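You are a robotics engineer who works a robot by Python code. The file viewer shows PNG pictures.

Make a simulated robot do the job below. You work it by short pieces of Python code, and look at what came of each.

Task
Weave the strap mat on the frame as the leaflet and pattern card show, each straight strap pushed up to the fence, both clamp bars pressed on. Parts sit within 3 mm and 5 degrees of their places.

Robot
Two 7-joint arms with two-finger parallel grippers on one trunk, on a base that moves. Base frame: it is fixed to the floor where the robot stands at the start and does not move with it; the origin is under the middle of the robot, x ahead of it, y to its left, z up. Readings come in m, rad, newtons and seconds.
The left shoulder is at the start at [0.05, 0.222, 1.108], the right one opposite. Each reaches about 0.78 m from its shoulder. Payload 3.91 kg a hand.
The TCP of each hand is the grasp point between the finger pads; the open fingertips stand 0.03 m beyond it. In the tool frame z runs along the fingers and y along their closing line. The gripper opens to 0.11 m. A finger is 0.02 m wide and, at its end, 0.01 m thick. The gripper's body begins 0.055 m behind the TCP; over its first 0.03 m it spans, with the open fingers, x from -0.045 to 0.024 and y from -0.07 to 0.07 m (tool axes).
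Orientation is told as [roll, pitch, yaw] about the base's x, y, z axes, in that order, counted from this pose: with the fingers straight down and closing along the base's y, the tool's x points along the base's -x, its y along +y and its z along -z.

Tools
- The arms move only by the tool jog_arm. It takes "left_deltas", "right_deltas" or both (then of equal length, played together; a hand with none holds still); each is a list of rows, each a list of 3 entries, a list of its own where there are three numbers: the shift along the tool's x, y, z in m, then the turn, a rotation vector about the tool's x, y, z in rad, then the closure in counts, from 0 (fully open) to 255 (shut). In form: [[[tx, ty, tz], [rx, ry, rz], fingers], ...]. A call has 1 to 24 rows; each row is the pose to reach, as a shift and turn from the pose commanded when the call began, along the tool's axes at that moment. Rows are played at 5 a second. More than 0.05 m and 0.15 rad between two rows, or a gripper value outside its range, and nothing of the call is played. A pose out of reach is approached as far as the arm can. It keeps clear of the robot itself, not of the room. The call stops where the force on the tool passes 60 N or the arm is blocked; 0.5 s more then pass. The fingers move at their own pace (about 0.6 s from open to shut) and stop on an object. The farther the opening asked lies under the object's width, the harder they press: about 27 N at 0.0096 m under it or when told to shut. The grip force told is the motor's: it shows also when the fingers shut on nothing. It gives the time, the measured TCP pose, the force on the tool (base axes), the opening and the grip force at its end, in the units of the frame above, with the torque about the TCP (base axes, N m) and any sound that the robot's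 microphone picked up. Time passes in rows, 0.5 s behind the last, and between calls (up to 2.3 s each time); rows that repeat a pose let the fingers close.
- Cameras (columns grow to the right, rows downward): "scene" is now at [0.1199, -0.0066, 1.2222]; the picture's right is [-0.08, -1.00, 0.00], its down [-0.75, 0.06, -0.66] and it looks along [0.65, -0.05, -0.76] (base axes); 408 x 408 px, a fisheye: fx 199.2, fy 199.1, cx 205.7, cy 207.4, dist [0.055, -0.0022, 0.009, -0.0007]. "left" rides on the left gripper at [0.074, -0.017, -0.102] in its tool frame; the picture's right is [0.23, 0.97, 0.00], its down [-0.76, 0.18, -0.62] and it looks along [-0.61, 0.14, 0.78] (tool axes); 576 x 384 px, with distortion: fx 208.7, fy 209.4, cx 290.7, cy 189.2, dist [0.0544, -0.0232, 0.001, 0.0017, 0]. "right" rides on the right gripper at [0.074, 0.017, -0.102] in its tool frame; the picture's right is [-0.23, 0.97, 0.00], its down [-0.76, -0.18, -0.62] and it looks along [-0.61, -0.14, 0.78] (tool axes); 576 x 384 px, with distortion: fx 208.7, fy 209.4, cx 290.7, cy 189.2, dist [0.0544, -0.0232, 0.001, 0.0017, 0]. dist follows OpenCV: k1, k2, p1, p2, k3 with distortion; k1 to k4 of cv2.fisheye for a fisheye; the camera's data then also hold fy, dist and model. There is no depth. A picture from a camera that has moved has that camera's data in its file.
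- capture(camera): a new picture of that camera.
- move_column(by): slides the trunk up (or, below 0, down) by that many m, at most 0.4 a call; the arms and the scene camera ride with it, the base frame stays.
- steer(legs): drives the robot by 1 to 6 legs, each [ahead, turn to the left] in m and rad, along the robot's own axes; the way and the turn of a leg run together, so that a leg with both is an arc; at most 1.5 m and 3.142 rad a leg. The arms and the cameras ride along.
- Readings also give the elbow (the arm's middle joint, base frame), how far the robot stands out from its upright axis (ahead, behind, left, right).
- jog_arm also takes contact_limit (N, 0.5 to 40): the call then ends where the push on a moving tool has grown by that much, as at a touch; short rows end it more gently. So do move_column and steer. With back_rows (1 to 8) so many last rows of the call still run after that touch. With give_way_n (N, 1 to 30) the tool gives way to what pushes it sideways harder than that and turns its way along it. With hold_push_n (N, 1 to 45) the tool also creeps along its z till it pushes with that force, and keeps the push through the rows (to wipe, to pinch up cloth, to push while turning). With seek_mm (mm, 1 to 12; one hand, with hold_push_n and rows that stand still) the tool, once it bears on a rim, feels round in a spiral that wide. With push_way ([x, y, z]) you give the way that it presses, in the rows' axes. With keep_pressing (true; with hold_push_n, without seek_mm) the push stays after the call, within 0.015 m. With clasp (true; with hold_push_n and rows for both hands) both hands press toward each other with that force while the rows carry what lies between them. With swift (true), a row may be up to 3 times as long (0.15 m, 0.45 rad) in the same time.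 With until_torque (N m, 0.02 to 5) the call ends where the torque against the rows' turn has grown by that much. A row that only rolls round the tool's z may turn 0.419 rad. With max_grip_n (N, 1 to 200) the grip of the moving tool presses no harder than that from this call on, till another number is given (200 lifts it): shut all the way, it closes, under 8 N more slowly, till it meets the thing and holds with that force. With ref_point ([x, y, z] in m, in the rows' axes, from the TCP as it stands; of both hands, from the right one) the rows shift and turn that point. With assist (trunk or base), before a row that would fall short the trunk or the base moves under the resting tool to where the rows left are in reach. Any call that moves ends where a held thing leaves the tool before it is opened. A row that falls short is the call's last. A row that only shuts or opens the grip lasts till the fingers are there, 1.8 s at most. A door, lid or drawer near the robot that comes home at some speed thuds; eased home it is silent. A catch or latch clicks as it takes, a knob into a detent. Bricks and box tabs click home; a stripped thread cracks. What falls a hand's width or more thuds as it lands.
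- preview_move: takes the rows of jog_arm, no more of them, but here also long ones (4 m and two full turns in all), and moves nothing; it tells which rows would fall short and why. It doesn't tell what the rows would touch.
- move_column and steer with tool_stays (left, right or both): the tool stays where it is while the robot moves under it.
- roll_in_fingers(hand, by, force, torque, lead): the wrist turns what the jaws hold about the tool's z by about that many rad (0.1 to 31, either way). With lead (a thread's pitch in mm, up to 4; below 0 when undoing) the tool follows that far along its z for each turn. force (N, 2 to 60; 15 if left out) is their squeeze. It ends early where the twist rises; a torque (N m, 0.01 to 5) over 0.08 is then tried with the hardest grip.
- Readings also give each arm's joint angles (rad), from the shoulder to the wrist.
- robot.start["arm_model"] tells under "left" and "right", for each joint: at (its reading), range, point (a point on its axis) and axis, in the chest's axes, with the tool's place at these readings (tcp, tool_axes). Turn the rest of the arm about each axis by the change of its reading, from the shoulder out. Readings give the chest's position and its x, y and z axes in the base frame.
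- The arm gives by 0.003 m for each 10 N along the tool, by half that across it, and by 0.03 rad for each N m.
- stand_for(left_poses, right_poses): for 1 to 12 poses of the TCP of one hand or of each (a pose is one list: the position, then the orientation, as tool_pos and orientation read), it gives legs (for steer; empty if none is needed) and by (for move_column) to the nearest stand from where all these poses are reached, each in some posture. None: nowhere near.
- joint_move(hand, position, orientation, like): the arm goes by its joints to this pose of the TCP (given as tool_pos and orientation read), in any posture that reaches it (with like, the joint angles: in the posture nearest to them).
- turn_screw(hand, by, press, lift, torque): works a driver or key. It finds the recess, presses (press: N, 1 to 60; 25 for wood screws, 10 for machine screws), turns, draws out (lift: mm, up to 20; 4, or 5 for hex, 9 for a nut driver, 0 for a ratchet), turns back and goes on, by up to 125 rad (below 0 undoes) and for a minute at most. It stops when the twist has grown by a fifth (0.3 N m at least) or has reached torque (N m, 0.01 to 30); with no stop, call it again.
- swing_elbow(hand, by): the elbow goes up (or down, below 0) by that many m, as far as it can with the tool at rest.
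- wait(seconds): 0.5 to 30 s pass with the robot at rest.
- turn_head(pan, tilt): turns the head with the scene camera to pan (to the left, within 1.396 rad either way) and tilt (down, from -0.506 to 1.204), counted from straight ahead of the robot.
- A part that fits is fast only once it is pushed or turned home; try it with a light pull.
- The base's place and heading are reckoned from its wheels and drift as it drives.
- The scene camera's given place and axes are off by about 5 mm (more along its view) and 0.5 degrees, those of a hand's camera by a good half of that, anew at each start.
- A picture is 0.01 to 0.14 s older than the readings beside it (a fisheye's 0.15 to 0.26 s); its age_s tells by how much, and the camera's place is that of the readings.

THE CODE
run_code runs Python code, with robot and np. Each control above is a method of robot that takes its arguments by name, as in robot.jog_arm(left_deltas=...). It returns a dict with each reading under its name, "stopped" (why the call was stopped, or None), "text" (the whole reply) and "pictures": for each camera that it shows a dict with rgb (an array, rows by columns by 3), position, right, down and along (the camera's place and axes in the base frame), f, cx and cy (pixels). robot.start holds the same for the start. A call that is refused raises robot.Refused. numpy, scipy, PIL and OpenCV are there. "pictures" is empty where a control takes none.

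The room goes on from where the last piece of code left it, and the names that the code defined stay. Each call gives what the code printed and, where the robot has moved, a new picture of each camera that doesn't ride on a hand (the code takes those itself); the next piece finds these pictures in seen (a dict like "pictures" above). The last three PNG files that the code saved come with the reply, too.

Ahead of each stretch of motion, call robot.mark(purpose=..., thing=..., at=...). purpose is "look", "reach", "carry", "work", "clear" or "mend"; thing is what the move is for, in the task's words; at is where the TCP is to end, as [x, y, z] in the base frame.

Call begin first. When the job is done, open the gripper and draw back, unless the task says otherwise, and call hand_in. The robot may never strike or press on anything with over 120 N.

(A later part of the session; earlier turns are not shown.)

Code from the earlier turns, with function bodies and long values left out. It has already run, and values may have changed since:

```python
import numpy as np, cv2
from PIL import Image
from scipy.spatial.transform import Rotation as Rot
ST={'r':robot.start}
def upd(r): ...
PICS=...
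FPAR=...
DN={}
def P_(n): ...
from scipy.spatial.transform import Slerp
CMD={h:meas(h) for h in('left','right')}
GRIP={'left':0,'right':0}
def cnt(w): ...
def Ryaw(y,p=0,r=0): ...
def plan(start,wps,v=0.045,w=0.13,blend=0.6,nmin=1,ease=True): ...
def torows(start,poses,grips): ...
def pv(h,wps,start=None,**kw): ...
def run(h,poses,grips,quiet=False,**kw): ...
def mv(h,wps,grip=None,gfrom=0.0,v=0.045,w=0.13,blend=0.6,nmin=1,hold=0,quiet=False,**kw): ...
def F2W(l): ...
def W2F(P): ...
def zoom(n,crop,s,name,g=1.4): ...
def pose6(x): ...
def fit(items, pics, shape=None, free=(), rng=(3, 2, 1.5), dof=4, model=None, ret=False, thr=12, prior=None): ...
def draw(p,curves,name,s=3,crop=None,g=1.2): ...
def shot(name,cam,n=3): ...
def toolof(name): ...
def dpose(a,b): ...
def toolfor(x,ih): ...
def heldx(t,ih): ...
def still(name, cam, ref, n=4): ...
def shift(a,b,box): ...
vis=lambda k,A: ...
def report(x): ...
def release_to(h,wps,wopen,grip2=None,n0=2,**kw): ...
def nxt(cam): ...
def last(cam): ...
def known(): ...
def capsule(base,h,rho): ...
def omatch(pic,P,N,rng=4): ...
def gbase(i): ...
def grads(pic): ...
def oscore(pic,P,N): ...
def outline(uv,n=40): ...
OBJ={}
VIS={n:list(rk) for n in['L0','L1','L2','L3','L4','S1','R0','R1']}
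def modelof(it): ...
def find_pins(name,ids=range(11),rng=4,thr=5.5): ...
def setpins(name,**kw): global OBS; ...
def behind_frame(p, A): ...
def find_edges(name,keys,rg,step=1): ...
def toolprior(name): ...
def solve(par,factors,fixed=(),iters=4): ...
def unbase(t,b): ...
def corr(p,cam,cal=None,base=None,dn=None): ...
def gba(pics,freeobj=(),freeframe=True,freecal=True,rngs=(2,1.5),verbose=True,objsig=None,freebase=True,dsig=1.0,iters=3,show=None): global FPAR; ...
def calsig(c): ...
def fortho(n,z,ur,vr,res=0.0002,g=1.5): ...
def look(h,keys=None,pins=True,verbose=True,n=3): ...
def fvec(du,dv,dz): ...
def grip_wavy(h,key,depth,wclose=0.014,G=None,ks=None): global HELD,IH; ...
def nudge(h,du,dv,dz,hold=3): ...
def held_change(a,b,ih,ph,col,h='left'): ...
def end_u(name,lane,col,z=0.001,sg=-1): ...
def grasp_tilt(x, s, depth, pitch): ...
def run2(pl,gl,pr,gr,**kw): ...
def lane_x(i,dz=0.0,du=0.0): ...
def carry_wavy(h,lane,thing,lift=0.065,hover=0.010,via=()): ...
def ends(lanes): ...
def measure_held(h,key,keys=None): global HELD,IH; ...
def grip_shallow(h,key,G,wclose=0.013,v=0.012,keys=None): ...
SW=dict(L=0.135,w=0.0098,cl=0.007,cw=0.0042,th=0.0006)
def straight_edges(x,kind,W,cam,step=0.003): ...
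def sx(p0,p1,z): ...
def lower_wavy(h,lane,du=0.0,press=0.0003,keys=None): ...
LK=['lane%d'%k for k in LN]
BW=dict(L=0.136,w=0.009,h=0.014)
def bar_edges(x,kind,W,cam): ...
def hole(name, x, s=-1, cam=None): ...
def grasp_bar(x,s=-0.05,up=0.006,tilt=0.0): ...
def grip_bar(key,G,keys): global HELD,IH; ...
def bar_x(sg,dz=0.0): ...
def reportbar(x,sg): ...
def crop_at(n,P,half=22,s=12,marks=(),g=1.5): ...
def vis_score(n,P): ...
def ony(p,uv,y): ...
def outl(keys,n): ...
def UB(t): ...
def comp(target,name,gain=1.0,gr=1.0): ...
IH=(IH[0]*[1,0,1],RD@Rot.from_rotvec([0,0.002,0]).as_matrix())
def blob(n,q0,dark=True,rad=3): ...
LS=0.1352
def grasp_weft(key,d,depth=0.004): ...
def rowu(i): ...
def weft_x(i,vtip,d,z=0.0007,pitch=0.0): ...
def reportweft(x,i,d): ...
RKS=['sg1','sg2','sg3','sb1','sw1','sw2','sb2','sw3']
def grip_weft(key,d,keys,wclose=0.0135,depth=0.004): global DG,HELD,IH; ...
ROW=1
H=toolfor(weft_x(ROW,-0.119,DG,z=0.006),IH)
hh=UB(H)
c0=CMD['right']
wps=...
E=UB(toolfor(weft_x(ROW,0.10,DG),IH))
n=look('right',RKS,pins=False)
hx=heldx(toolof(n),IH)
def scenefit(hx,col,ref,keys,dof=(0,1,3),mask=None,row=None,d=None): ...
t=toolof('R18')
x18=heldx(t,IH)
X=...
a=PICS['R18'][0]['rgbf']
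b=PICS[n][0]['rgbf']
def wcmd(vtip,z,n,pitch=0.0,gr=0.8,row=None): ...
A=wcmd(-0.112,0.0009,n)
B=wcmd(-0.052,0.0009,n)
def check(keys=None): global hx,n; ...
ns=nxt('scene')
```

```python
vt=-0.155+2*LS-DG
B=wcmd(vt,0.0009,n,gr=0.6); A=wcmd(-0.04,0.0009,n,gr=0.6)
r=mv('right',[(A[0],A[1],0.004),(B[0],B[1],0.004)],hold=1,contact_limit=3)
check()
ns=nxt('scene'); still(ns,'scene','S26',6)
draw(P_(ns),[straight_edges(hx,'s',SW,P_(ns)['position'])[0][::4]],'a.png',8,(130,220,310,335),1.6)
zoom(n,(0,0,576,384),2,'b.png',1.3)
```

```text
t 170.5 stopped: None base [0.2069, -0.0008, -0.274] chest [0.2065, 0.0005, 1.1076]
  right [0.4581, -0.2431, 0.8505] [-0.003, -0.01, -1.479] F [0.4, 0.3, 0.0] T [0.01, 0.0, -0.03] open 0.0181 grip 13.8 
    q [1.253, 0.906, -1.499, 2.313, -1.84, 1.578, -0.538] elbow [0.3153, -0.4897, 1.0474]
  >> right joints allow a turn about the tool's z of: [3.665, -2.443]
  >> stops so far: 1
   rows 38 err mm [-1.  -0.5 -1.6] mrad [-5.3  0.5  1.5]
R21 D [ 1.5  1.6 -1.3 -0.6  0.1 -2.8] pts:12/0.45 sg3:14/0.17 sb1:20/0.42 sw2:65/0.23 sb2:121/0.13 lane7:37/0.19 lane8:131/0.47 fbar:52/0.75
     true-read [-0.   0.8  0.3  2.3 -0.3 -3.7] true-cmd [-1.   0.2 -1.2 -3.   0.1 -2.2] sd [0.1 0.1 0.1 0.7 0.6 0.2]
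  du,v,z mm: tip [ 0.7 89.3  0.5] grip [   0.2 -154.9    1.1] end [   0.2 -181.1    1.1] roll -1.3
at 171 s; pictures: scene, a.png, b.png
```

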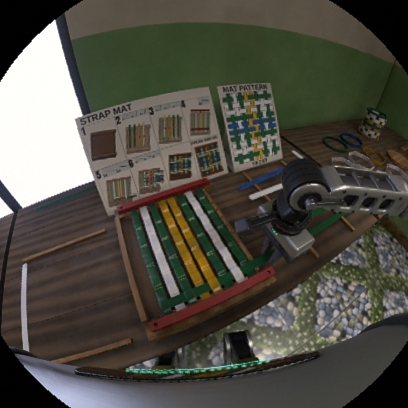

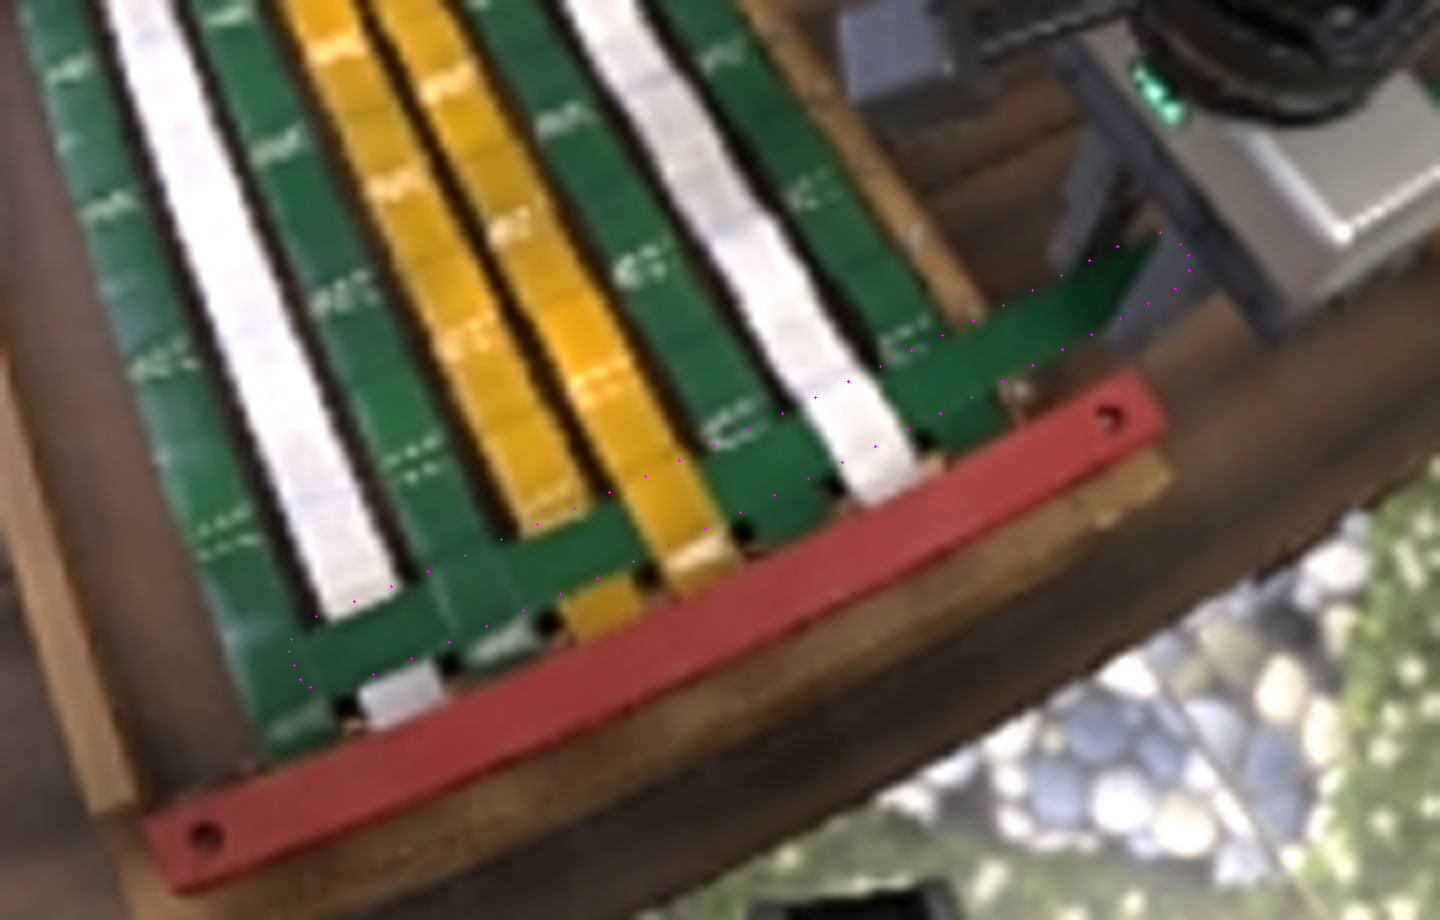

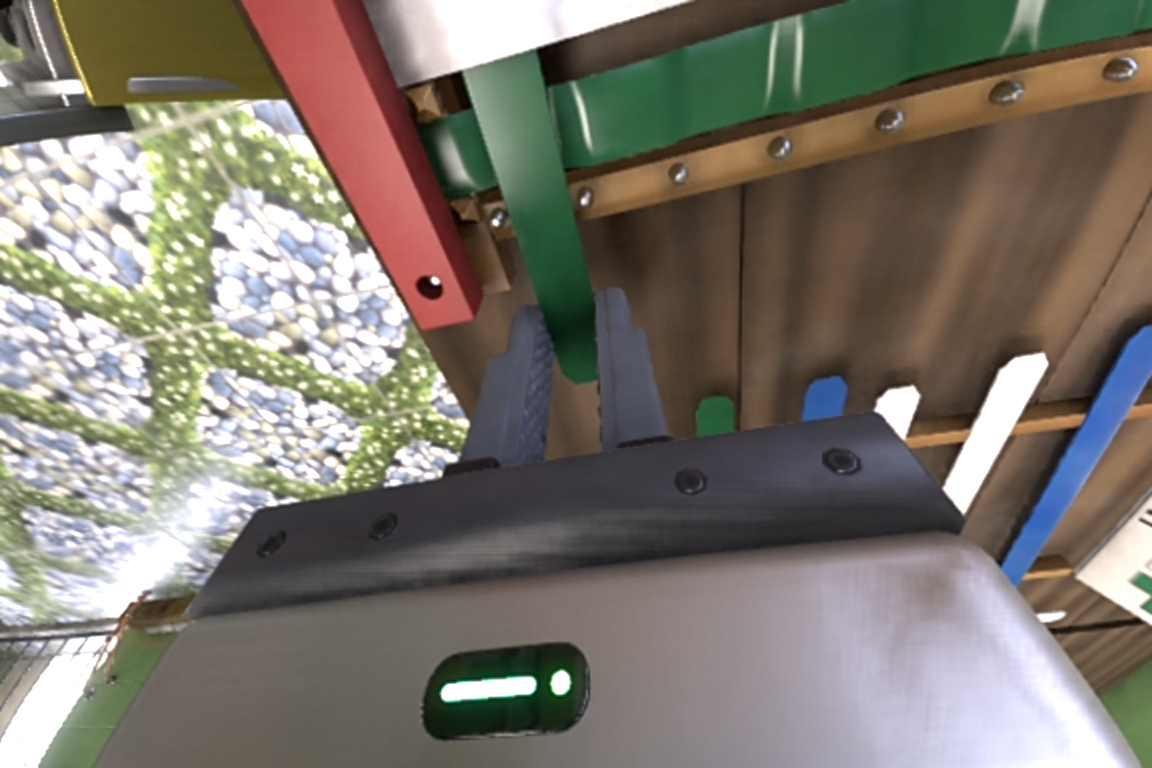

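```python
def pushpose(row,v,z=-0.004):  # v: where the fingers' leading face is
    return F2W([rowu(row),v-0.010,z+0.030]),Ryaw(FPAR['yaw']-np.pi/2)
def behind(row,n,vend):
    c0=CMD['right']; t=toolof(n); vf=W2F(t[0])[1]+0.010
    Bk=(c0[0]+fvec(0,vend-0.004-vf,0),c0[1])
    poses=plan(c0,[Bk],v=0.022,blend=0.35)
    return run('right',[c0]+poses+[Bk,Bk],[cnt(0.027)]*(len(poses)+2)+[255.0],quiet=True)
def push(row,n,over=0.0015,fast=0.005):
    c0=CMD['right']; vF=FPAR['fi']-2*LS
    A=comp(pushpose(row,vF-0.0025),n,1,0); B=comp(pushpose(row,vF+over),n,1,0)
    A=(np.array([A[0][0],A[0][1],c0[0][2]]),c0[1]); B=(np.array([B[0][0],B[0][1],c0[0][2]]),c0[1])
    poses=plan(c0,[A],v=fast,ease=False)+plan(A,[B],v=0.001,ease=False)+[B]
    return run('right',poses,[255.0]*len(poses),contact_limit=2.5)
vend=W2F(pose6(hx)[0]+pose6(hx)[1]@[-LS,0,0])[1]
robot.mark(purpose='work',thing='green straight strap, row 1',at=list(map(float,UB(pushpose(ROW,FPAR['fi']-2*LS))[0])))
r=behind(ROW,n,vend); print(r['stopped'],r['right_opening'],r['right_contact_force'])
n2=look('right',RKS+LK+['fbar'],pins=True); print(np.round(W2F(toolof(n2)[0])*1000,1))
zoom(n2,(150,0,450,260),4,'a.png',1.3)
```

```text
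None 0.0 [-0.2, 0.1, 0.0]
R22 D [ 1.2  1.1 -1.2  0.5 -0.6 -1.2] sg3:51/0.18 sb1:53/0.06 sw1:40/0.20 sw2:97/0.25 sb2:121/0.06 fbar:19/0.20
     true-read [-1.2  0.1 -0.5  1.6 -0.7 -1.2] true-cmd [-1.5 -0.6 -1.2 -1.5 -2.1  0.4] sd [0.1 0.2 0.1 0.8 0.7 0.7]
[-121.9 -195.8   27.2]
at 173 s; pictures: scene, a.png
```

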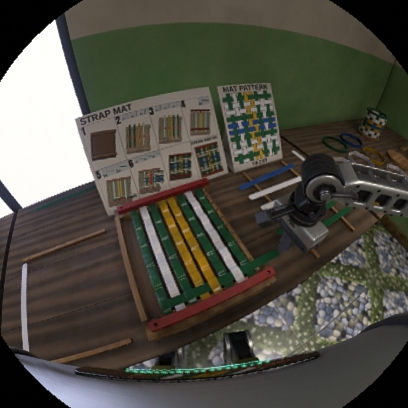

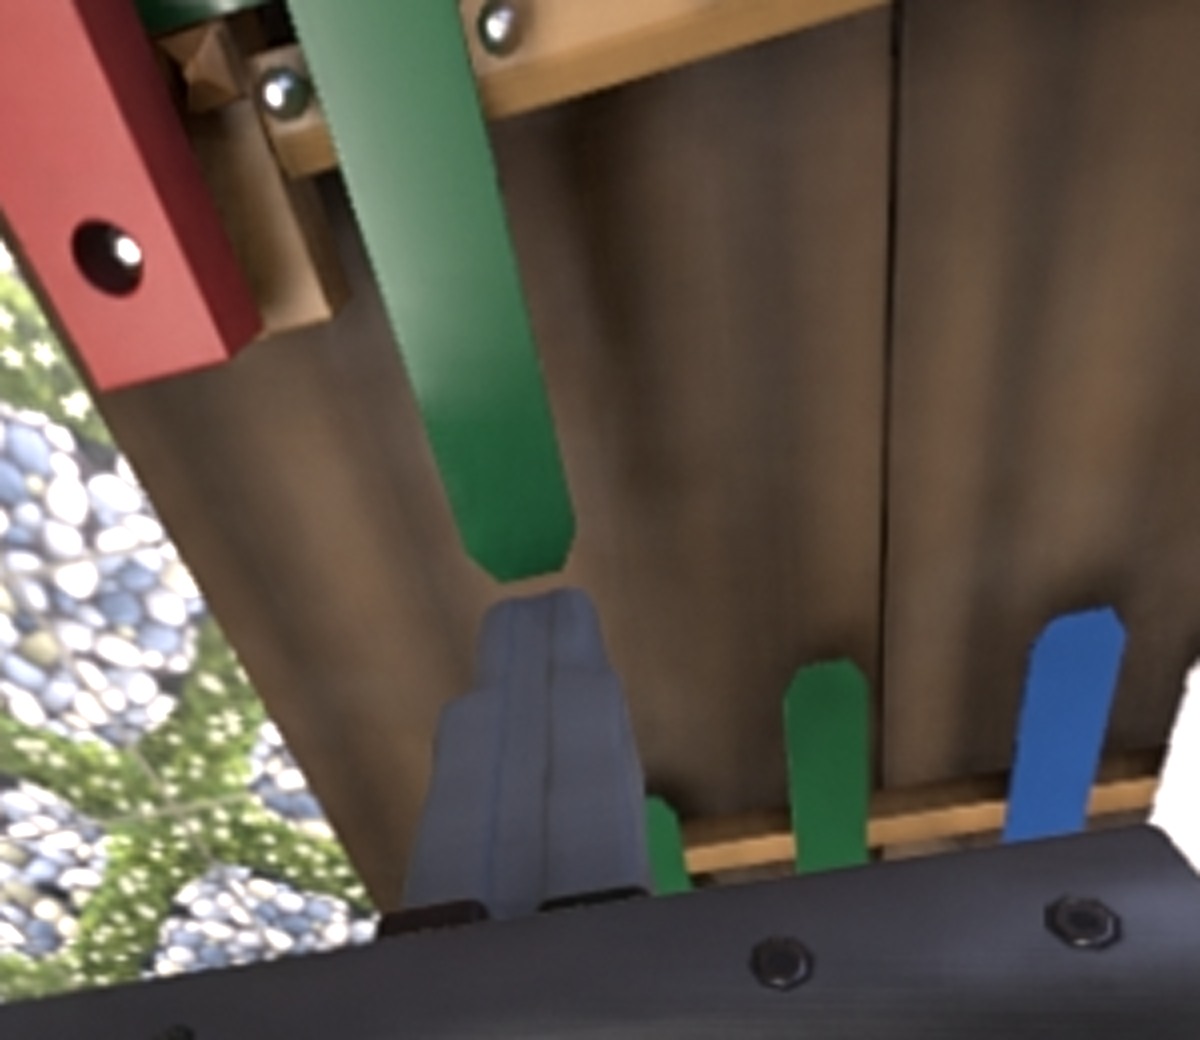

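```python
r=push(ROW,n)
n3=look('right',RKS+LK+['fbar'],pins=True); print(np.round(W2F(toolof(n3)[0])*1000,1))
x=weft_x(ROW,FPAR['fi'],0.135)
X,_=fit({'h':[x,'s','g',lambda k,A: W2F(A)[:,1]<-0.106]},[n3],shape=SW,dof=[0,1],model=straight_edges,rng=(3,2,1.5)); reportweft(X['h'],ROW,0.135)
ns=nxt('scene'); still(ns,'scene','S26',6)
zoom(n3,(150,0,450,260),4,'a.png',1.3)
zoom(ns,(130,240,290,335),9,'b.png',1.7)
```

```text
t 175.8 stopped: stopped in row 14 (right hand): the force on the tool changed by as much as was asked; the commanded pose now lies on the row's line, as far along as the tool got base [0.2069, -0.0008, -0.274] chest [0.2065, 0.0005, 1.1076]
  right [0.4579, -0.2314, 0.8498] [-0.001, -0.008, -1.479] F [-0.3, -0.3, 1.0] T [-0.04, -0.02, 0.01] open 0.0 grip 20.1 
    q [1.239, 0.873, -1.492, 2.314, -1.848, 1.592, -0.504] elbow [0.3242, -0.4855, 1.0418]
  >> right joints allow a turn about the tool's z of: [3.665, -2.443]
  >> stops so far: 1
  >> stopped in row 14 (right hand): the force on the tool changed by as much as was asked; the commanded pose now lies on the row's line, as far along as the tool got
   rows 15 err mm [0. 0. 0.] mrad [0. 0. 0.]
R23 D [ 1.7  0.6 -0.1 -1.9 -1.5 -2.4] pts:12/0.54 sg3:9/0.22 sb1:13/0.44 sw2:57/0.24 sb2:122/0.26 lane7:71/0.42 lane8:158/0.80 fbar:62/0.94
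     true-read [-0.2 -1.4  0.7  1.5  0.4 -3.1] true-cmd [-0.2 -1.4  0.7  1.5  0.4 -3.1] sd [0.1 0.1 0.1 0.7 0.6 0.3]
[-120.8 -145.2   26.9]
fit: {'R23': (18, 0.48)} {}
  du,v,z mm: tip [  0.5 136.1   0.7] grip [0.5 0.7 0.7] end [   0.5 -134.3    0.7] roll 0.0
at 176 s; pictures: scene, a.png, b.png
```

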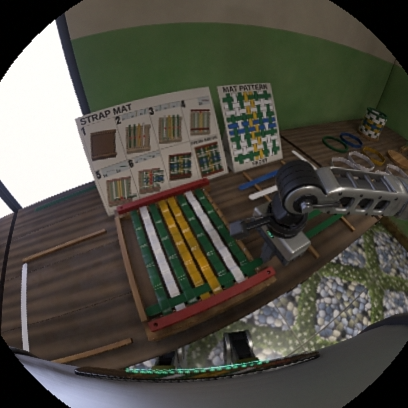

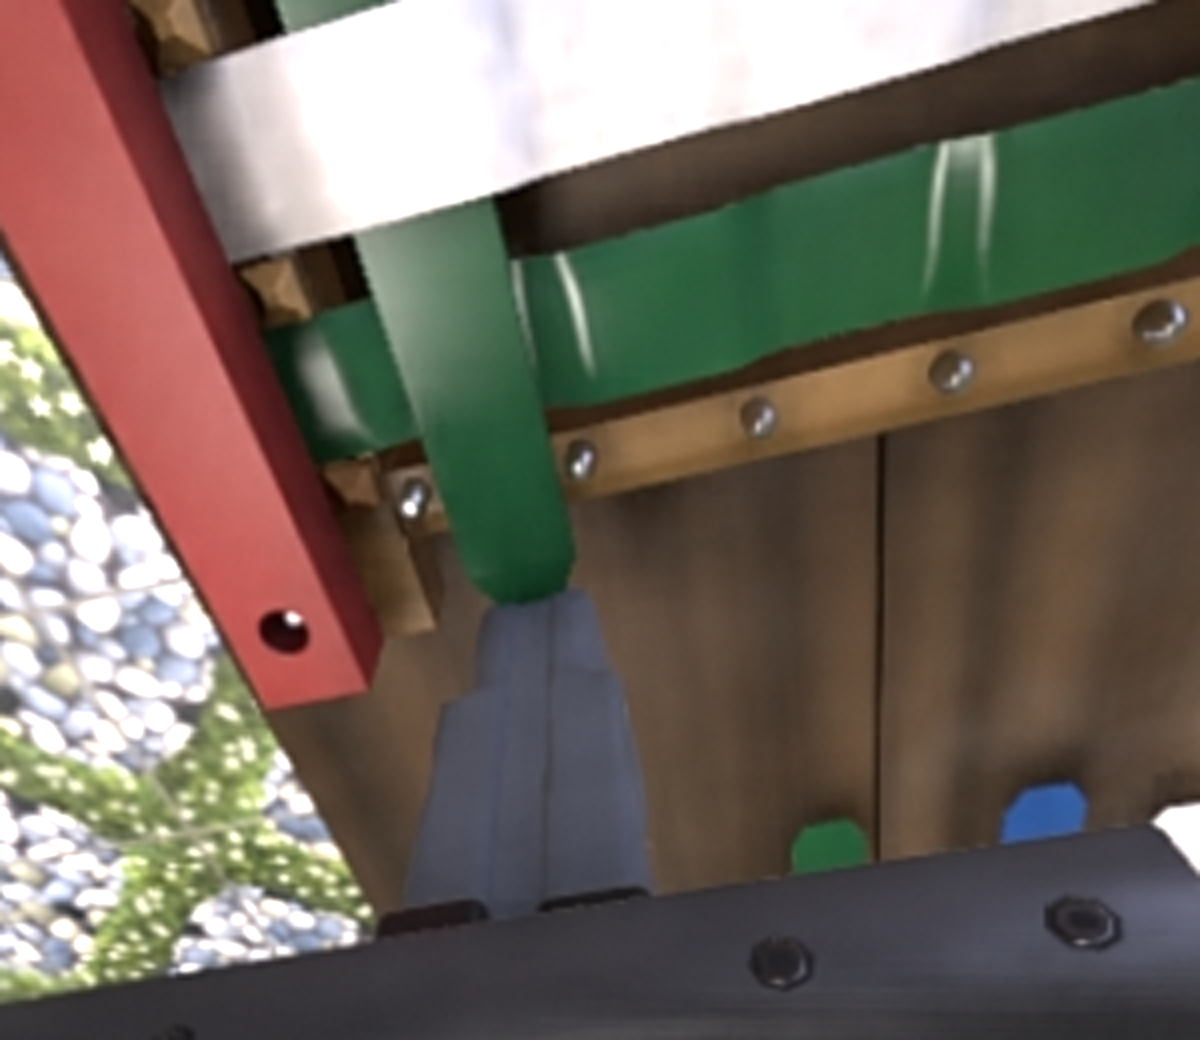

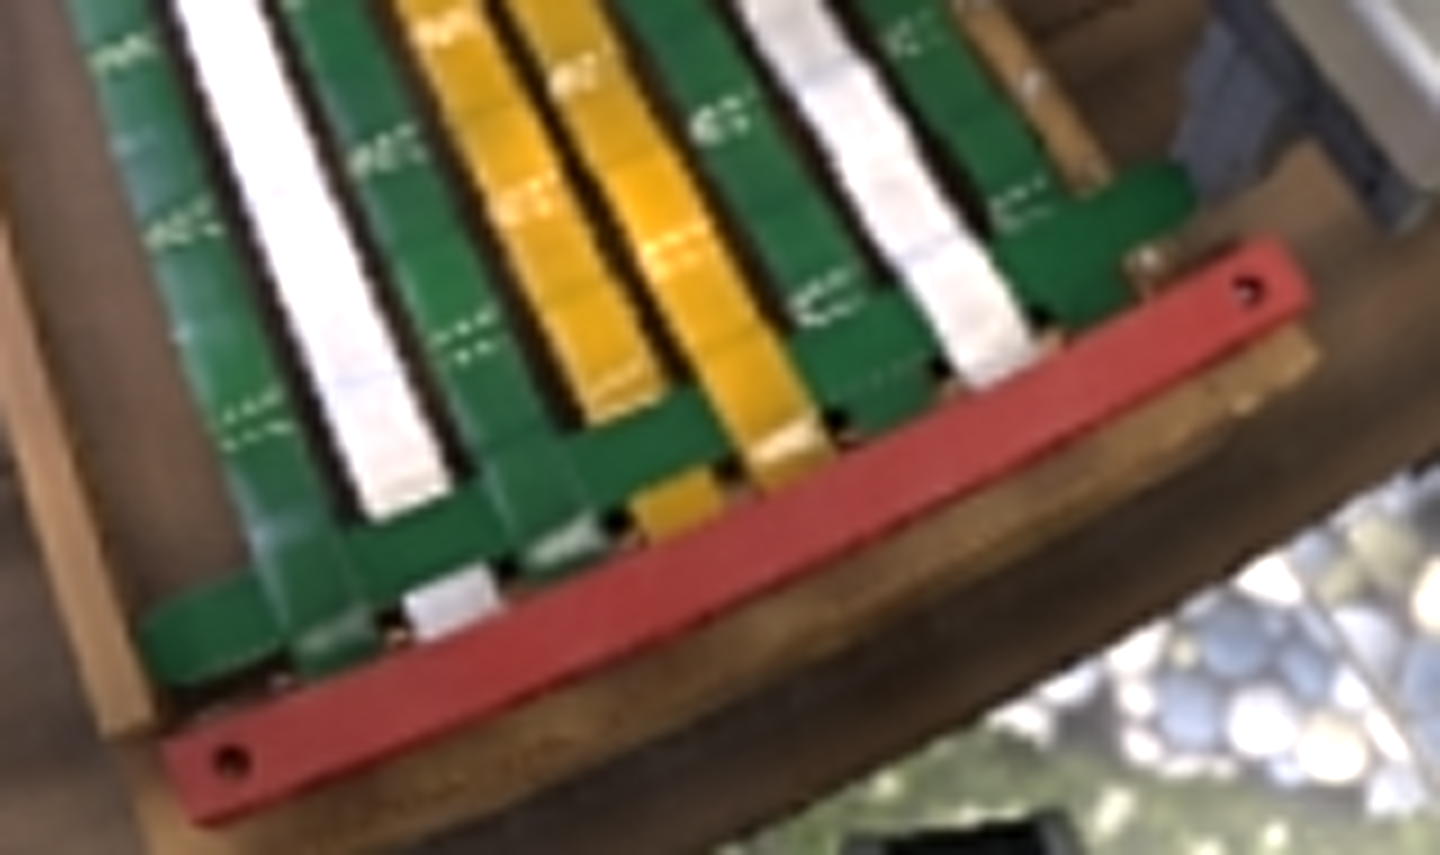

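```python
def wmask(row):
    def m(k,A):
        v=W2F(A)[:,1]; lane=np.round(4.5-v/0.027); d=np.abs(v-(4.5-lane)*0.027)
        under=(lane>=1)&(lane<=8)&((lane%2)==(row%2))&(d<0.0125)
        return ~under
    return m
def placed(row,col,ref,hand=None):
    x=weft_x(row,FPAR['fi'],0.135); m=wmask(row)
    ns,xs=scenefit(x,col,ref,LK+['fbar','bbar'],mask=m,row=row,d=0.135)
    OBJ['row%d'%row]=[xs,'s',col,m]; return ns
ns=placed(1,'g','S26')
X,_=fit({'b':[OBJ['fbar'][0],'bar',OBJ['fbar'][2]]},['R21','R22','R23'],shape=BW,dof=[0,1,2,3],model=bar_edges,prior=[0.002,0.002,0.002,0.01,0.02,0.02]); reportbar(X['b'],-1)
draw(P_('R23'),[bar_edges(X['b'],'bar',BW,P_('R23')['position'])[0]],'a.png',5,(110,0,290,200),1.3)
G=grasp_weft('sw1',0.025); g=UB(G); c0=CMD['right']
wr=[(c0[0]+fvec(0,-0.02,0),c0[1],0.02),(g[0]+[-0.012,0.025,0.034],g[1]),(g[0]+[0,0,0.016],g[1],0.02)]
pv('right',[(w[0],w[1]) for w in wr]+[g])
```

```text
fit: {'S30': (139, 0.25)} {}
  du,v,z mm: tip [ -2.2 135.8   0.7] grip [-1.9  0.4  0.7] end [  -1.5 -134.6    0.7] roll 0.0
fit: {'R21': (64, 0.26), 'R22': (31, 0.42), 'R23': (72, 0.25)} {}
  holes vs pins mm: right [-0.2 -1.3  2.3] left [ 0.8 -1.4  2.3]
every row is in reach
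at 176 s; pictures: scene, a.png
```

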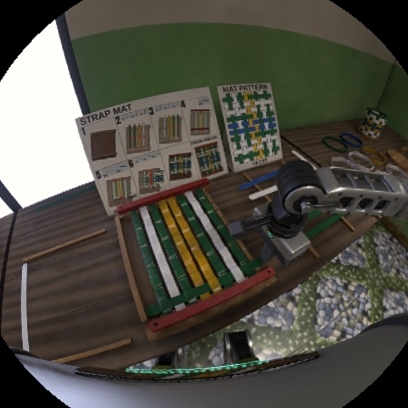

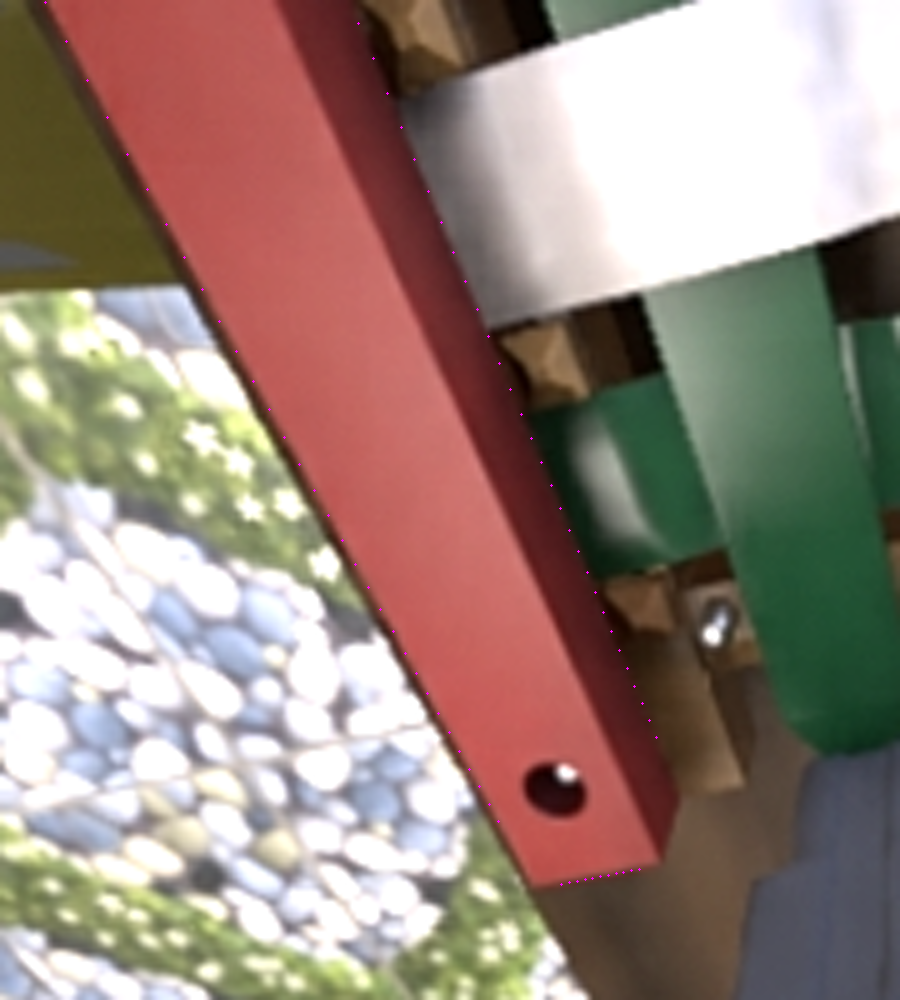

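```python
OBJ['fbar'][0]=X['b'].copy()
def showf(n,z,ur,vr,name,lines=(),res=0.0002,g=1.6):
    im,U,V=fortho(n,z,ur,vr,res,g); im=np.ascontiguousarray(np.clip(im,0,255).astype(np.uint8))
    for u_ in lines:
        i=int(round((ur[1]-u_)/res)); im[i,::6]=(255,0,255)
    for v_ in(FPAR['fi'],FPAR['fi']-2*LS):
        j=int(round((vr[1]-v_)/res))
        if 0<=j<im.shape[1]: im[::6,j]=(255,255,0)
    if name: Image.fromarray(im).save(name)
    return im
print(DN['S30']*1000,DN['S26']*1000,DN['S23']*1000)
a=showf('S30',0.0007,(-0.16,-0.08),(-0.15,0.16),None,[rowu(1)-0.0097,rowu(1)+0.0097,-0.1433])
DN['S30']=DN['S23'].copy()
b=showf('S30',0.0007,(-0.16,-0.08),(-0.15,0.16),None,[rowu(1)-0.0097,rowu(1)+0.0097,-0.1433])
c=showf('R23',0.0007,(-0.16,-0.08),(-0.15,0.16),None,[rowu(1)-0.0097,rowu(1)+0.0097,-0.1433])
Image.fromarray(np.vstack([a,b,c])).save('a.png')
```

```text
[-0.333   0.4896 -0.9641 -0.9113  2.2335  0.0564] [-0.5024  0.5858 -1.5865 -1.3329  1.6485  0.5013] [-0.7897  0.1773 -0.4612 -0.2789  0.0676  0.5155]
at 176 s; pictures: a.png
```

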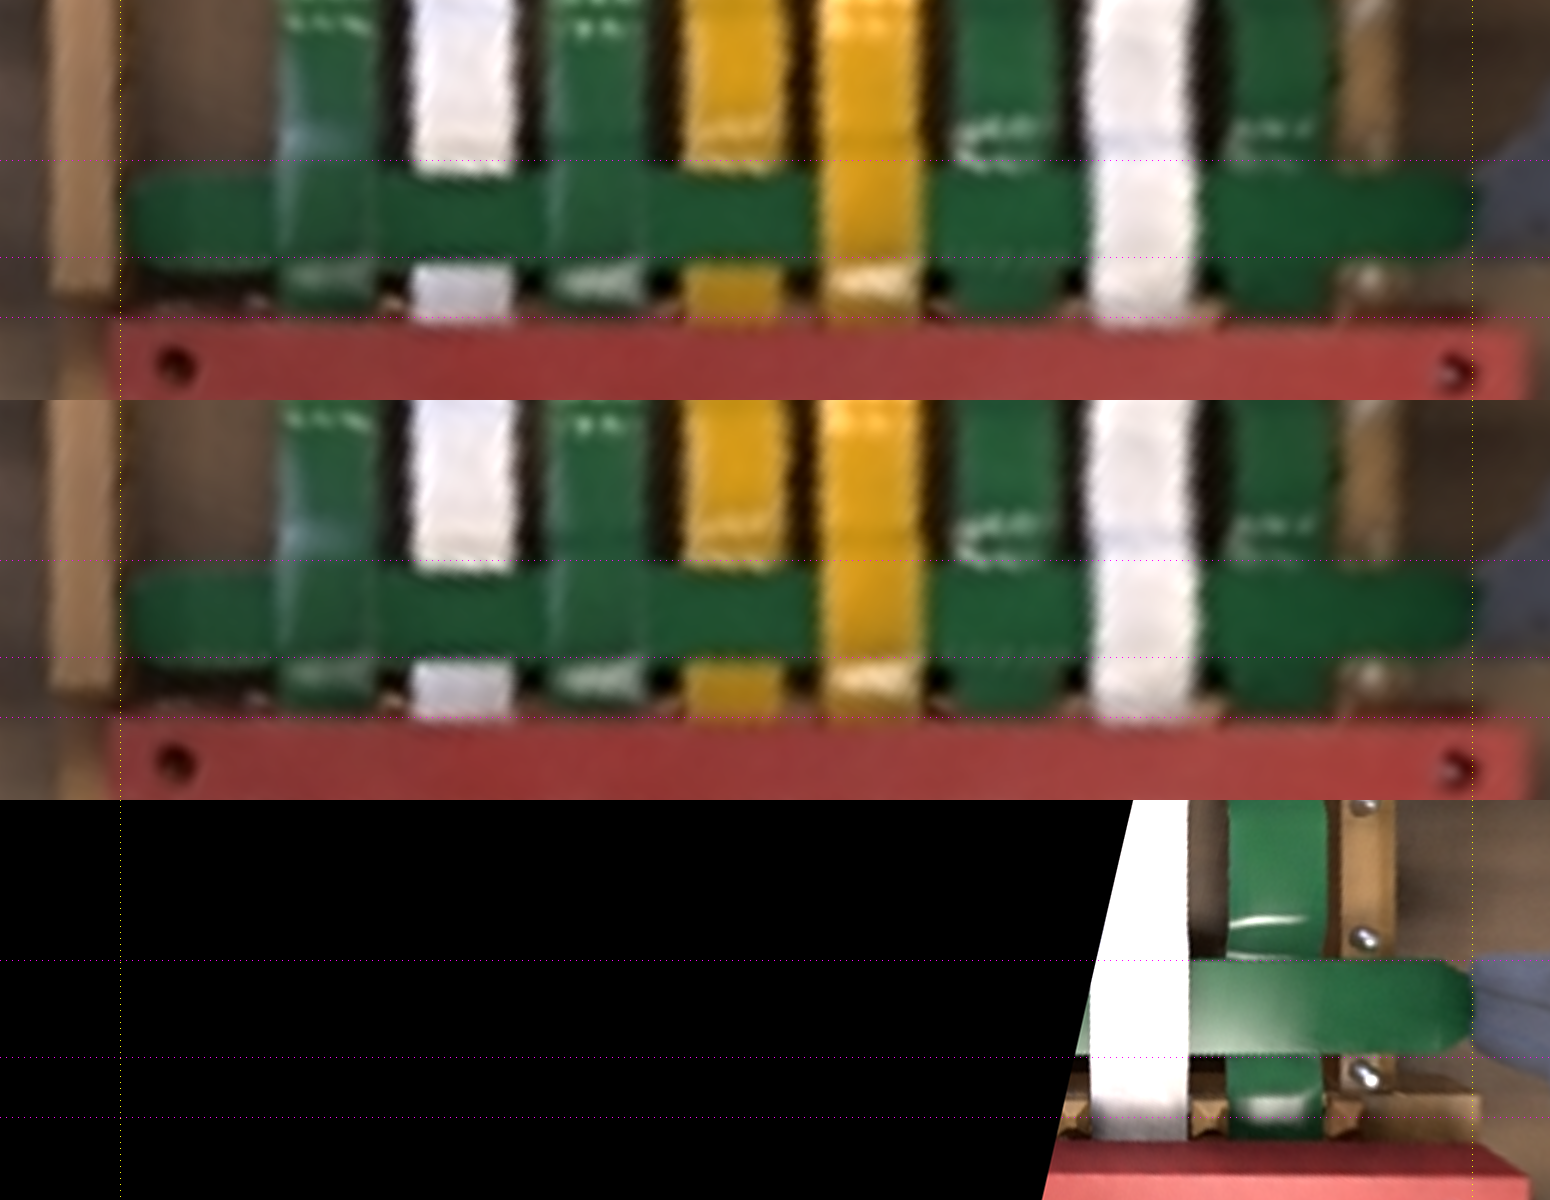

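```python
OBJ['row1'][0][:3]+=fvec(0.0019,0,0)
def goto_weft(key,d,name,wopen=0.027,keys=None):
    global G
    G=grasp_weft(key,d); g=UB(G); c0=CMD['right']
    wr=[(c0[0]+fvec(0,-0.02,0),c0[1],0.02),(g[0]+[-0.008,0.025,0.034],g[1]),(g[0]+[0,0,0.016],g[1],0.02)]
    poses=plan(c0,wr)
    t=robot.preview_move(right_deltas=torows(c0,[(w[0],w[1]) for w in wr]+[g],[255]*4))['text']
    if 'every row' not in t: print(t); return
    robot.mark(purpose='reach',thing=name,at=list(map(float,g[0])))
    r=run('right',poses+[poses[-1]],[255.0]*2+[cnt(wopen)]*(len(poses)-1))
    n=look('right',keys or RKS,pins=False); print('aim',dpose(toolof(n),G)); return n
n=goto_weft('sw1',0.025,'white straight strap, row 2',0.025)
draw(P_(n),outl(VIS[n],n),'a.png',2,None,1.2)
```

```text
t 178.6 stopped: None base [0.2069, -0.0008, -0.274] chest [0.2065, 0.0005, 1.1076]
  right [0.6275, -0.5675, 0.8346] [0.0, 0.004, -1.488] F [1.2, -0.2, 0.9] T [0.0, 0.0, -0.01] open 0.0251 grip 0.0 
    q [1.333, 0.757, -1.382, 0.766, -1.703, 1.466, -1.93] elbow [0.3572, -0.4714, 1.0559]
  >> right joints allow a turn about the tool's z of: [4.887, -1.047]
  >> stops so far: 1
   rows 13 err mm [-1.7 -1.6  0.5] mrad [4.  0.3 1.9]
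R24 D [-0.1 -1.  -1.2 -1.4 -1.6 -0.2] sg2:132/0.41 sg3:102/0.32 sb1:71/0.58 sw1:81/0.24 sw2:80/0.24 sb2:62/0.31 sw3:58/0.27
     true-read [-0.6 -0.9 -1.3 -1.   0.1  0.4] true-cmd [-2.3 -2.5 -0.8  3.   0.4  2.2] sd [0.1 0.1 0.  0.6 0.3 0.4]
aim [-2.3 -2.5 15.2  3.   0.4  2.2]
at 179 s; pictures: scene, a.png
```

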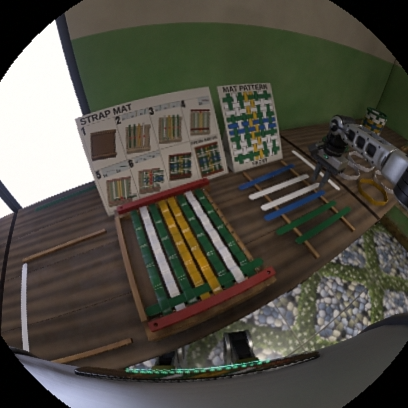

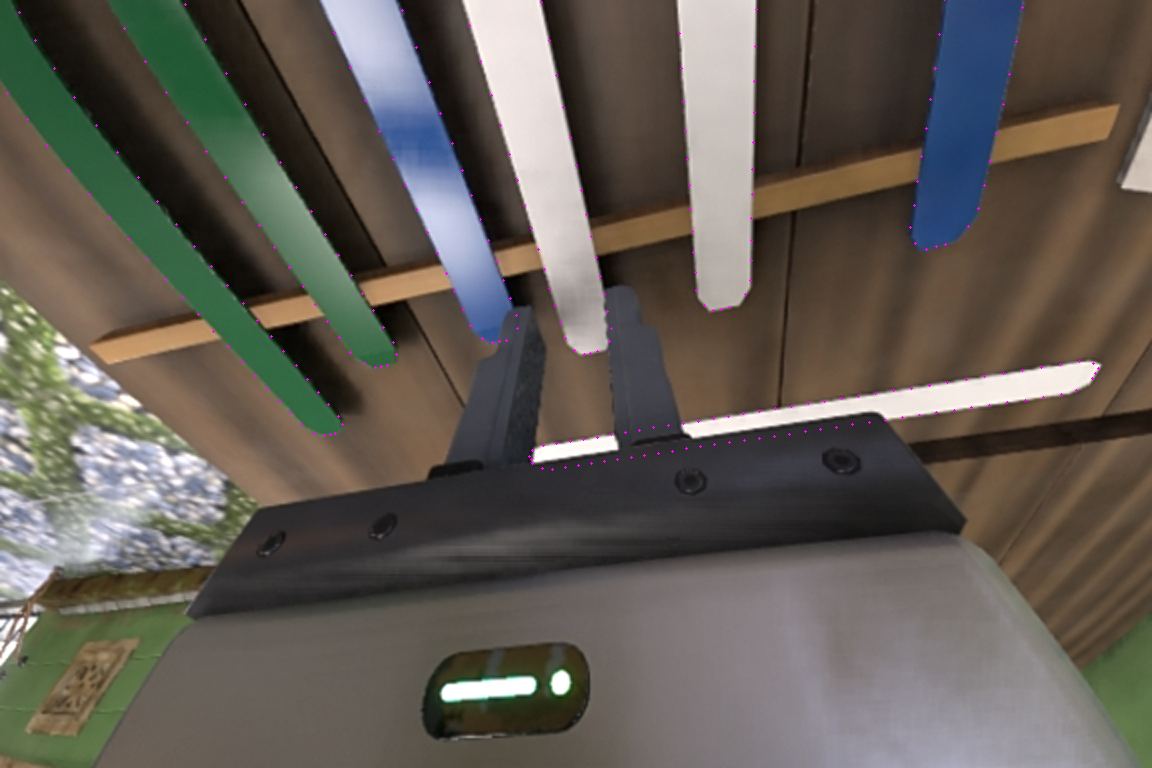

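```python
def carry_weft(key,row,name,extra=None):
    global ROW,n,hx
    if key in RKS: RKS.remove(key)
    ROW=row
    H=toolfor(weft_x(ROW,-0.121,DG,z=0.0045),IH); hh=UB(H); c0=CMD['right']
    top=hh[0][2]+0.002
    a=c0[0]+[0,0.001,0.018]; b=hh[0]+fvec(0,-0.025,0.001); m=a+0.4*(b-a); m[2]=top
    wps=[(a,c0[1],0.015),(m,Slerp([0,1],Rot.from_matrix([c0[1],hh[1]]))(0.6).as_matrix(),0.04),(b,hh[1],0.04),(hh[0],hh[1],0.02)]
    if extra: wps=extra+wps[2:]
    E=UB(toolfor(weft_x(ROW,0.09,DG),IH)); P=UB(pushpose(ROW,-0.133))
    t=robot.preview_move(right_deltas=torows(c0,[(w[0],w[1]) for w in wps]+[E,P],[GRIP['right']]*(len(wps)+2)))['text']
    if 'every row' not in t: print(t); return
    robot.mark(purpose='carry',thing=name,at=list(map(float,hh[0])))
    r=mv('right',wps,hold=1)
    check(RKS); return n
n=grip_weft('sw1',0.025,RKS)
ok=abs(ST['r']['right_opening']-0.018)<0.001
if ok:
    n=carry_weft('sw1',2,'white straight strap, row 2')
    ns,xs=scenefit(hx,'w','S23',LK+['bbar','row1','sg3','sb1','sw2','sb2'],mask=lambda k,A: W2F(A)[:,1]>-0.25)
    draw(P_(ns),[straight_edges(hx,'s',SW,P_(ns)['position'])[0][::3]],'a.png',8,(230,180,370,280),1.4)
    draw(P_(n),outl(RKS,n)+[straight_edges(hx,'s',SW,P_(n)['position'])[0][::2]],'b.png',2,None,1.1)
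```

```text
t 180.3 stopped: None base [0.2069, -0.0008, -0.274] chest [0.2065, 0.0005, 1.1076]
  right [0.6304, -0.5645, 0.8182] [0.0, 0.002, -1.488] F [-0.5, 0.4, 0.3] T [0.01, 0.01, 0.0] open 0.0184 grip 11.7 
    q [1.309, 0.733, -1.386, 0.733, -1.705, 1.435, -1.937] elbow [0.3643, -0.4658, 1.0496]
  >> right joints allow a turn about the tool's z of: [4.887, -1.047]
  >> stops so far: 1
   rows 5 err mm [-1.1 -1.1 -0.8] mrad [4.1 0.4 3.4]
R25 D [ 0.7 -0.1 -0.1 -1.3 -1.6  0. ] sg2:118/0.46 sg3:106/0.34 sb1:73/0.73 sw2:83/0.36 sb2:65/0.43 sw3:55/0.24 held:63/0.21
     true-read [-0.4 -1.1 -0.3 -0.8  0.   0.3] true-cmd [-1.6 -2.2 -1.   3.3  0.5  3.7] sd [0.1 0.1 0.  0.5 0.2 0.4]
held [ 0.6192 -0.4576  0.7921  1.6535 -0.     -0.    ] frame [  22.9 -381.1  -31.6] [1573.5   -0.    -0. ] sd [0.1 0.2 0.1 1.4 0.2 0.2]
moved [ 0.1 -0.  -0.   4.2 -0.   0. ]
in hand [ 0.1098 -0.0005  0.026 ] [-0.0001  0.0012  0.002 ] aim [ 0.8  0.3 -0.2  1.2  0.2  2.2] d 0.02535034528598447
t 182.3 stopped: None base [0.2069, -0.0008, -0.274] chest [0.2071, 0.0012, 1.1102]
  right [0.5007, -0.4511, 0.8541] [-0.002, -0.001, -1.489] F [0.1, -0.9, -1.3] T [-0.01, 0.0, 0.02] open 0.0184 grip 11.8 
    q [1.244, 1.246, -1.396, 1.841, -1.705, 1.468, -1.335] elbow [0.224, -0.5229, 1.077]
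  >> right joints allow a turn about the tool's z of: [4.363, -1.571]
  >> stops so far: 1
   rows 9 err mm [-1.5 -0.3  0. ] mrad [-2.3  1.7  1.4]
R26 D [ 1.9  0.2 -1.1 -1.3 -0.9 -0.3] sg2:42/0.30 sg3:77/0.28 sb1:126/0.12 sw2:125/0.33 sb2:60/0.09 sw3:73/0.12
     true-read [ 0.5 -0.5  0.   1.4 -1.1  0.3] true-cmd [-1.  -0.9  0.1 -0.9  0.6  1.8] sd [0.1 0.3 0.1 0.6 0.6 0.5]
  du,v,z mm: tip [  -1.6 -121.8    4.4] grip [  -1.1 -366.9    4.6] end [  -1.1 -392.2    4.6] roll 0.7
fit: {'S31': (109, 0.12)} {}
  du,v,z mm: tip [  -2.  -125.4    4.4] grip [  -0.9 -370.5    4.6] end [  -0.8 -395.8    4.6] roll 0.7
at 182 s; pictures: scene, a.png, b.png
```

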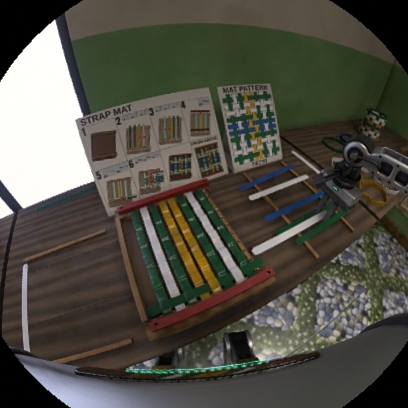

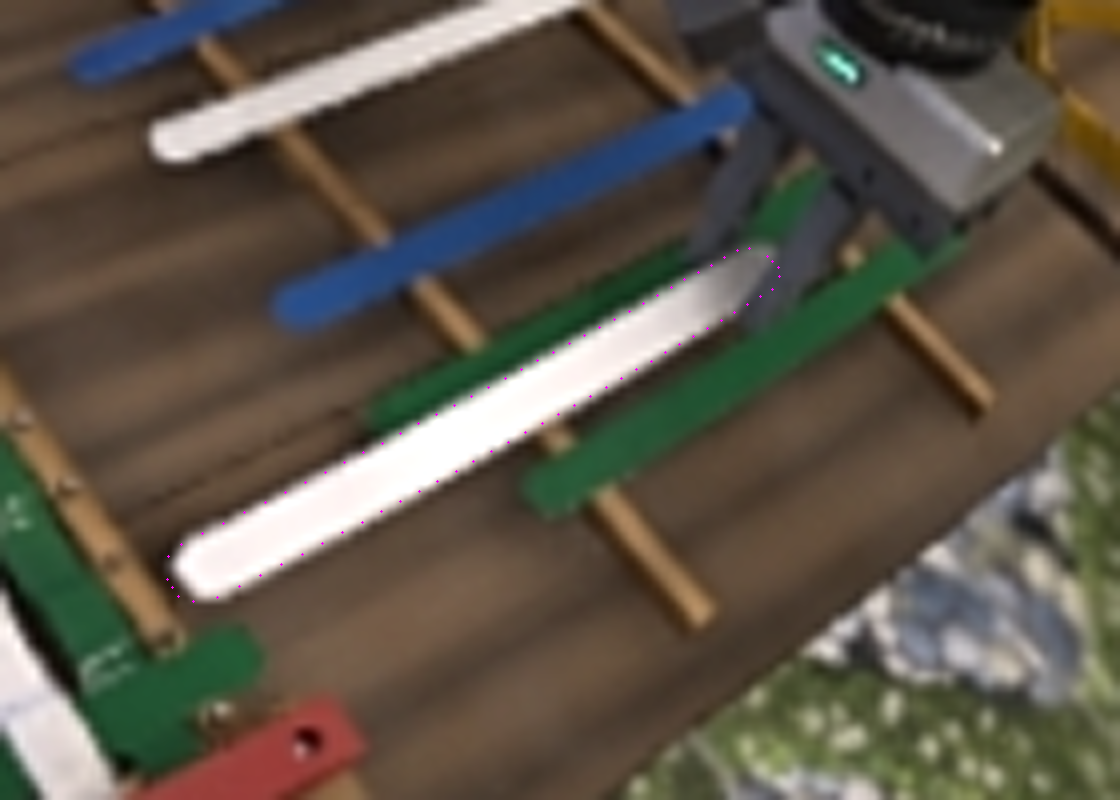

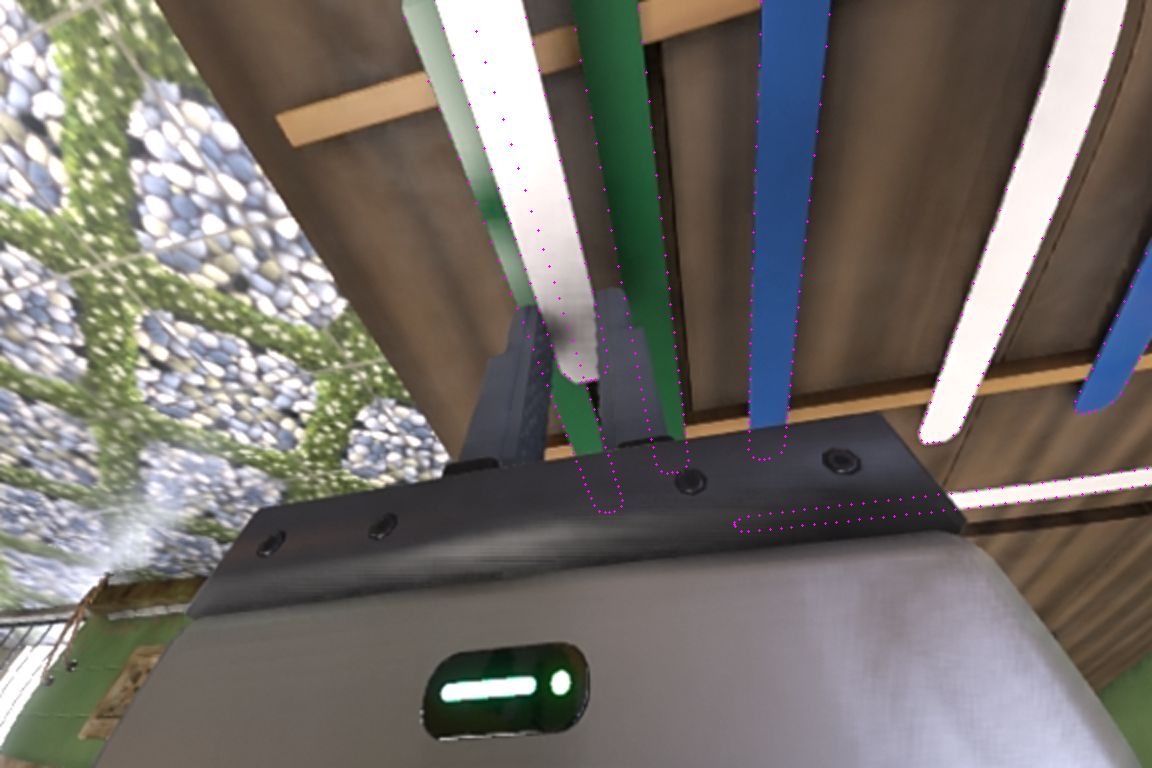

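```python
def sceneshot(keys,n=6,verbose=False):
    ns=nxt('scene'); ps=[robot.capture(camera='scene')['pictures']['scene'] for i in range(n)]
    p=shot(ns,'scene',1); p['rgbf']=np.mean([q['rgb'].astype(np.float32) for q in ps]+[p['rgbf']],0); p['rgb']=np.clip(p['rgbf']+0.5,0,255).astype(np.uint8)
    DN[ns]=np.zeros(6); VIS[ns]=list(keys); gba([ns],freeframe=False,freecal=False,freebase=False,rngs=(3,2,1.5),verbose=verbose,dsig=2); return ns
def scenefit(hx,col,ref,keys,dof=(0,1,3),mask=None,row=None,d=None,verbose=False):
    ns=sceneshot(keys,verbose=verbose)
    it=[hx,'s',col]+([mask] if mask else [])
    X,_=fit({'h':it},[ns],shape=SW,dof=list(dof),model=straight_edges,rng=(2,1.5,1.5),prior=[0.003,0.003,0.002,0.02,0.01,0.01])
    reportweft(X['h'],row or ROW,d or DG); return ns,X['h']
check(RKS)
ns,xs=scenefit(hx,'w',None,LK+['bbar','row1','sg2','sb1','sw2','sb2','sw4'],mask=lambda k,A: W2F(A)[:,1]>-0.25,verbose=True)
print(P_(ns)['position'],P_('S31')['position'],P_('S26')['position'])
draw(P_(ns),[straight_edges(hx,'s',SW,P_(ns)['position'])[0]]+outl(['row1','lane8','sb1','sw2'],ns),'a.png',14,(230,200,320,280),1.2)
```

```text
R27 D [ 1.9  0.2 -1.  -1.3 -0.9 -0.4] sg2:42/0.29 sg3:77/0.28 sb1:126/0.12 sw2:125/0.33 sb2:60/0.10 sw3:73/0.13
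     true-read [ 0.5 -0.5  0.1  1.4 -1.   0.3] true-cmd [-1.1 -0.9  0.1 -0.9  0.7  1.8] sd [0.1 0.3 0.1 0.6 0.6 0.5]
  du,v,z mm: tip [  -1.6 -121.8    4.4] grip [  -1.1 -366.8    4.6] end [  -1.1 -392.2    4.6] roll 0.8
S32 D [ 1.1  0.5  0.3 -0.7  3.7  0. ] lane1:307/0.04 lane3:300/0.06 lane5:345/0.09 lane7:350/0.12 lane8:311/0.21 lane6:301/0.25 lane4:329/0.14 lane2:332/0.09 bbar:221/0.24 row1:140/0.56 sg2:220/0.16 sb1:234/0.03 sw2:234/0.06 sb2:234/0.06 sw4:214/0.15
fit: {'S32': (109, 0.12)} {}
  du,v,z mm: tip [  -1.7 -125.5    4.4] grip [  -0.7 -370.6    4.6] end [  -0.6 -395.9    4.6] roll 0.8
[ 0.3216 -0.038   1.2258] [ 0.3208 -0.0376  1.2251] [ 0.32   -0.038   1.2224]
at 182 s; pictures: a.png
```

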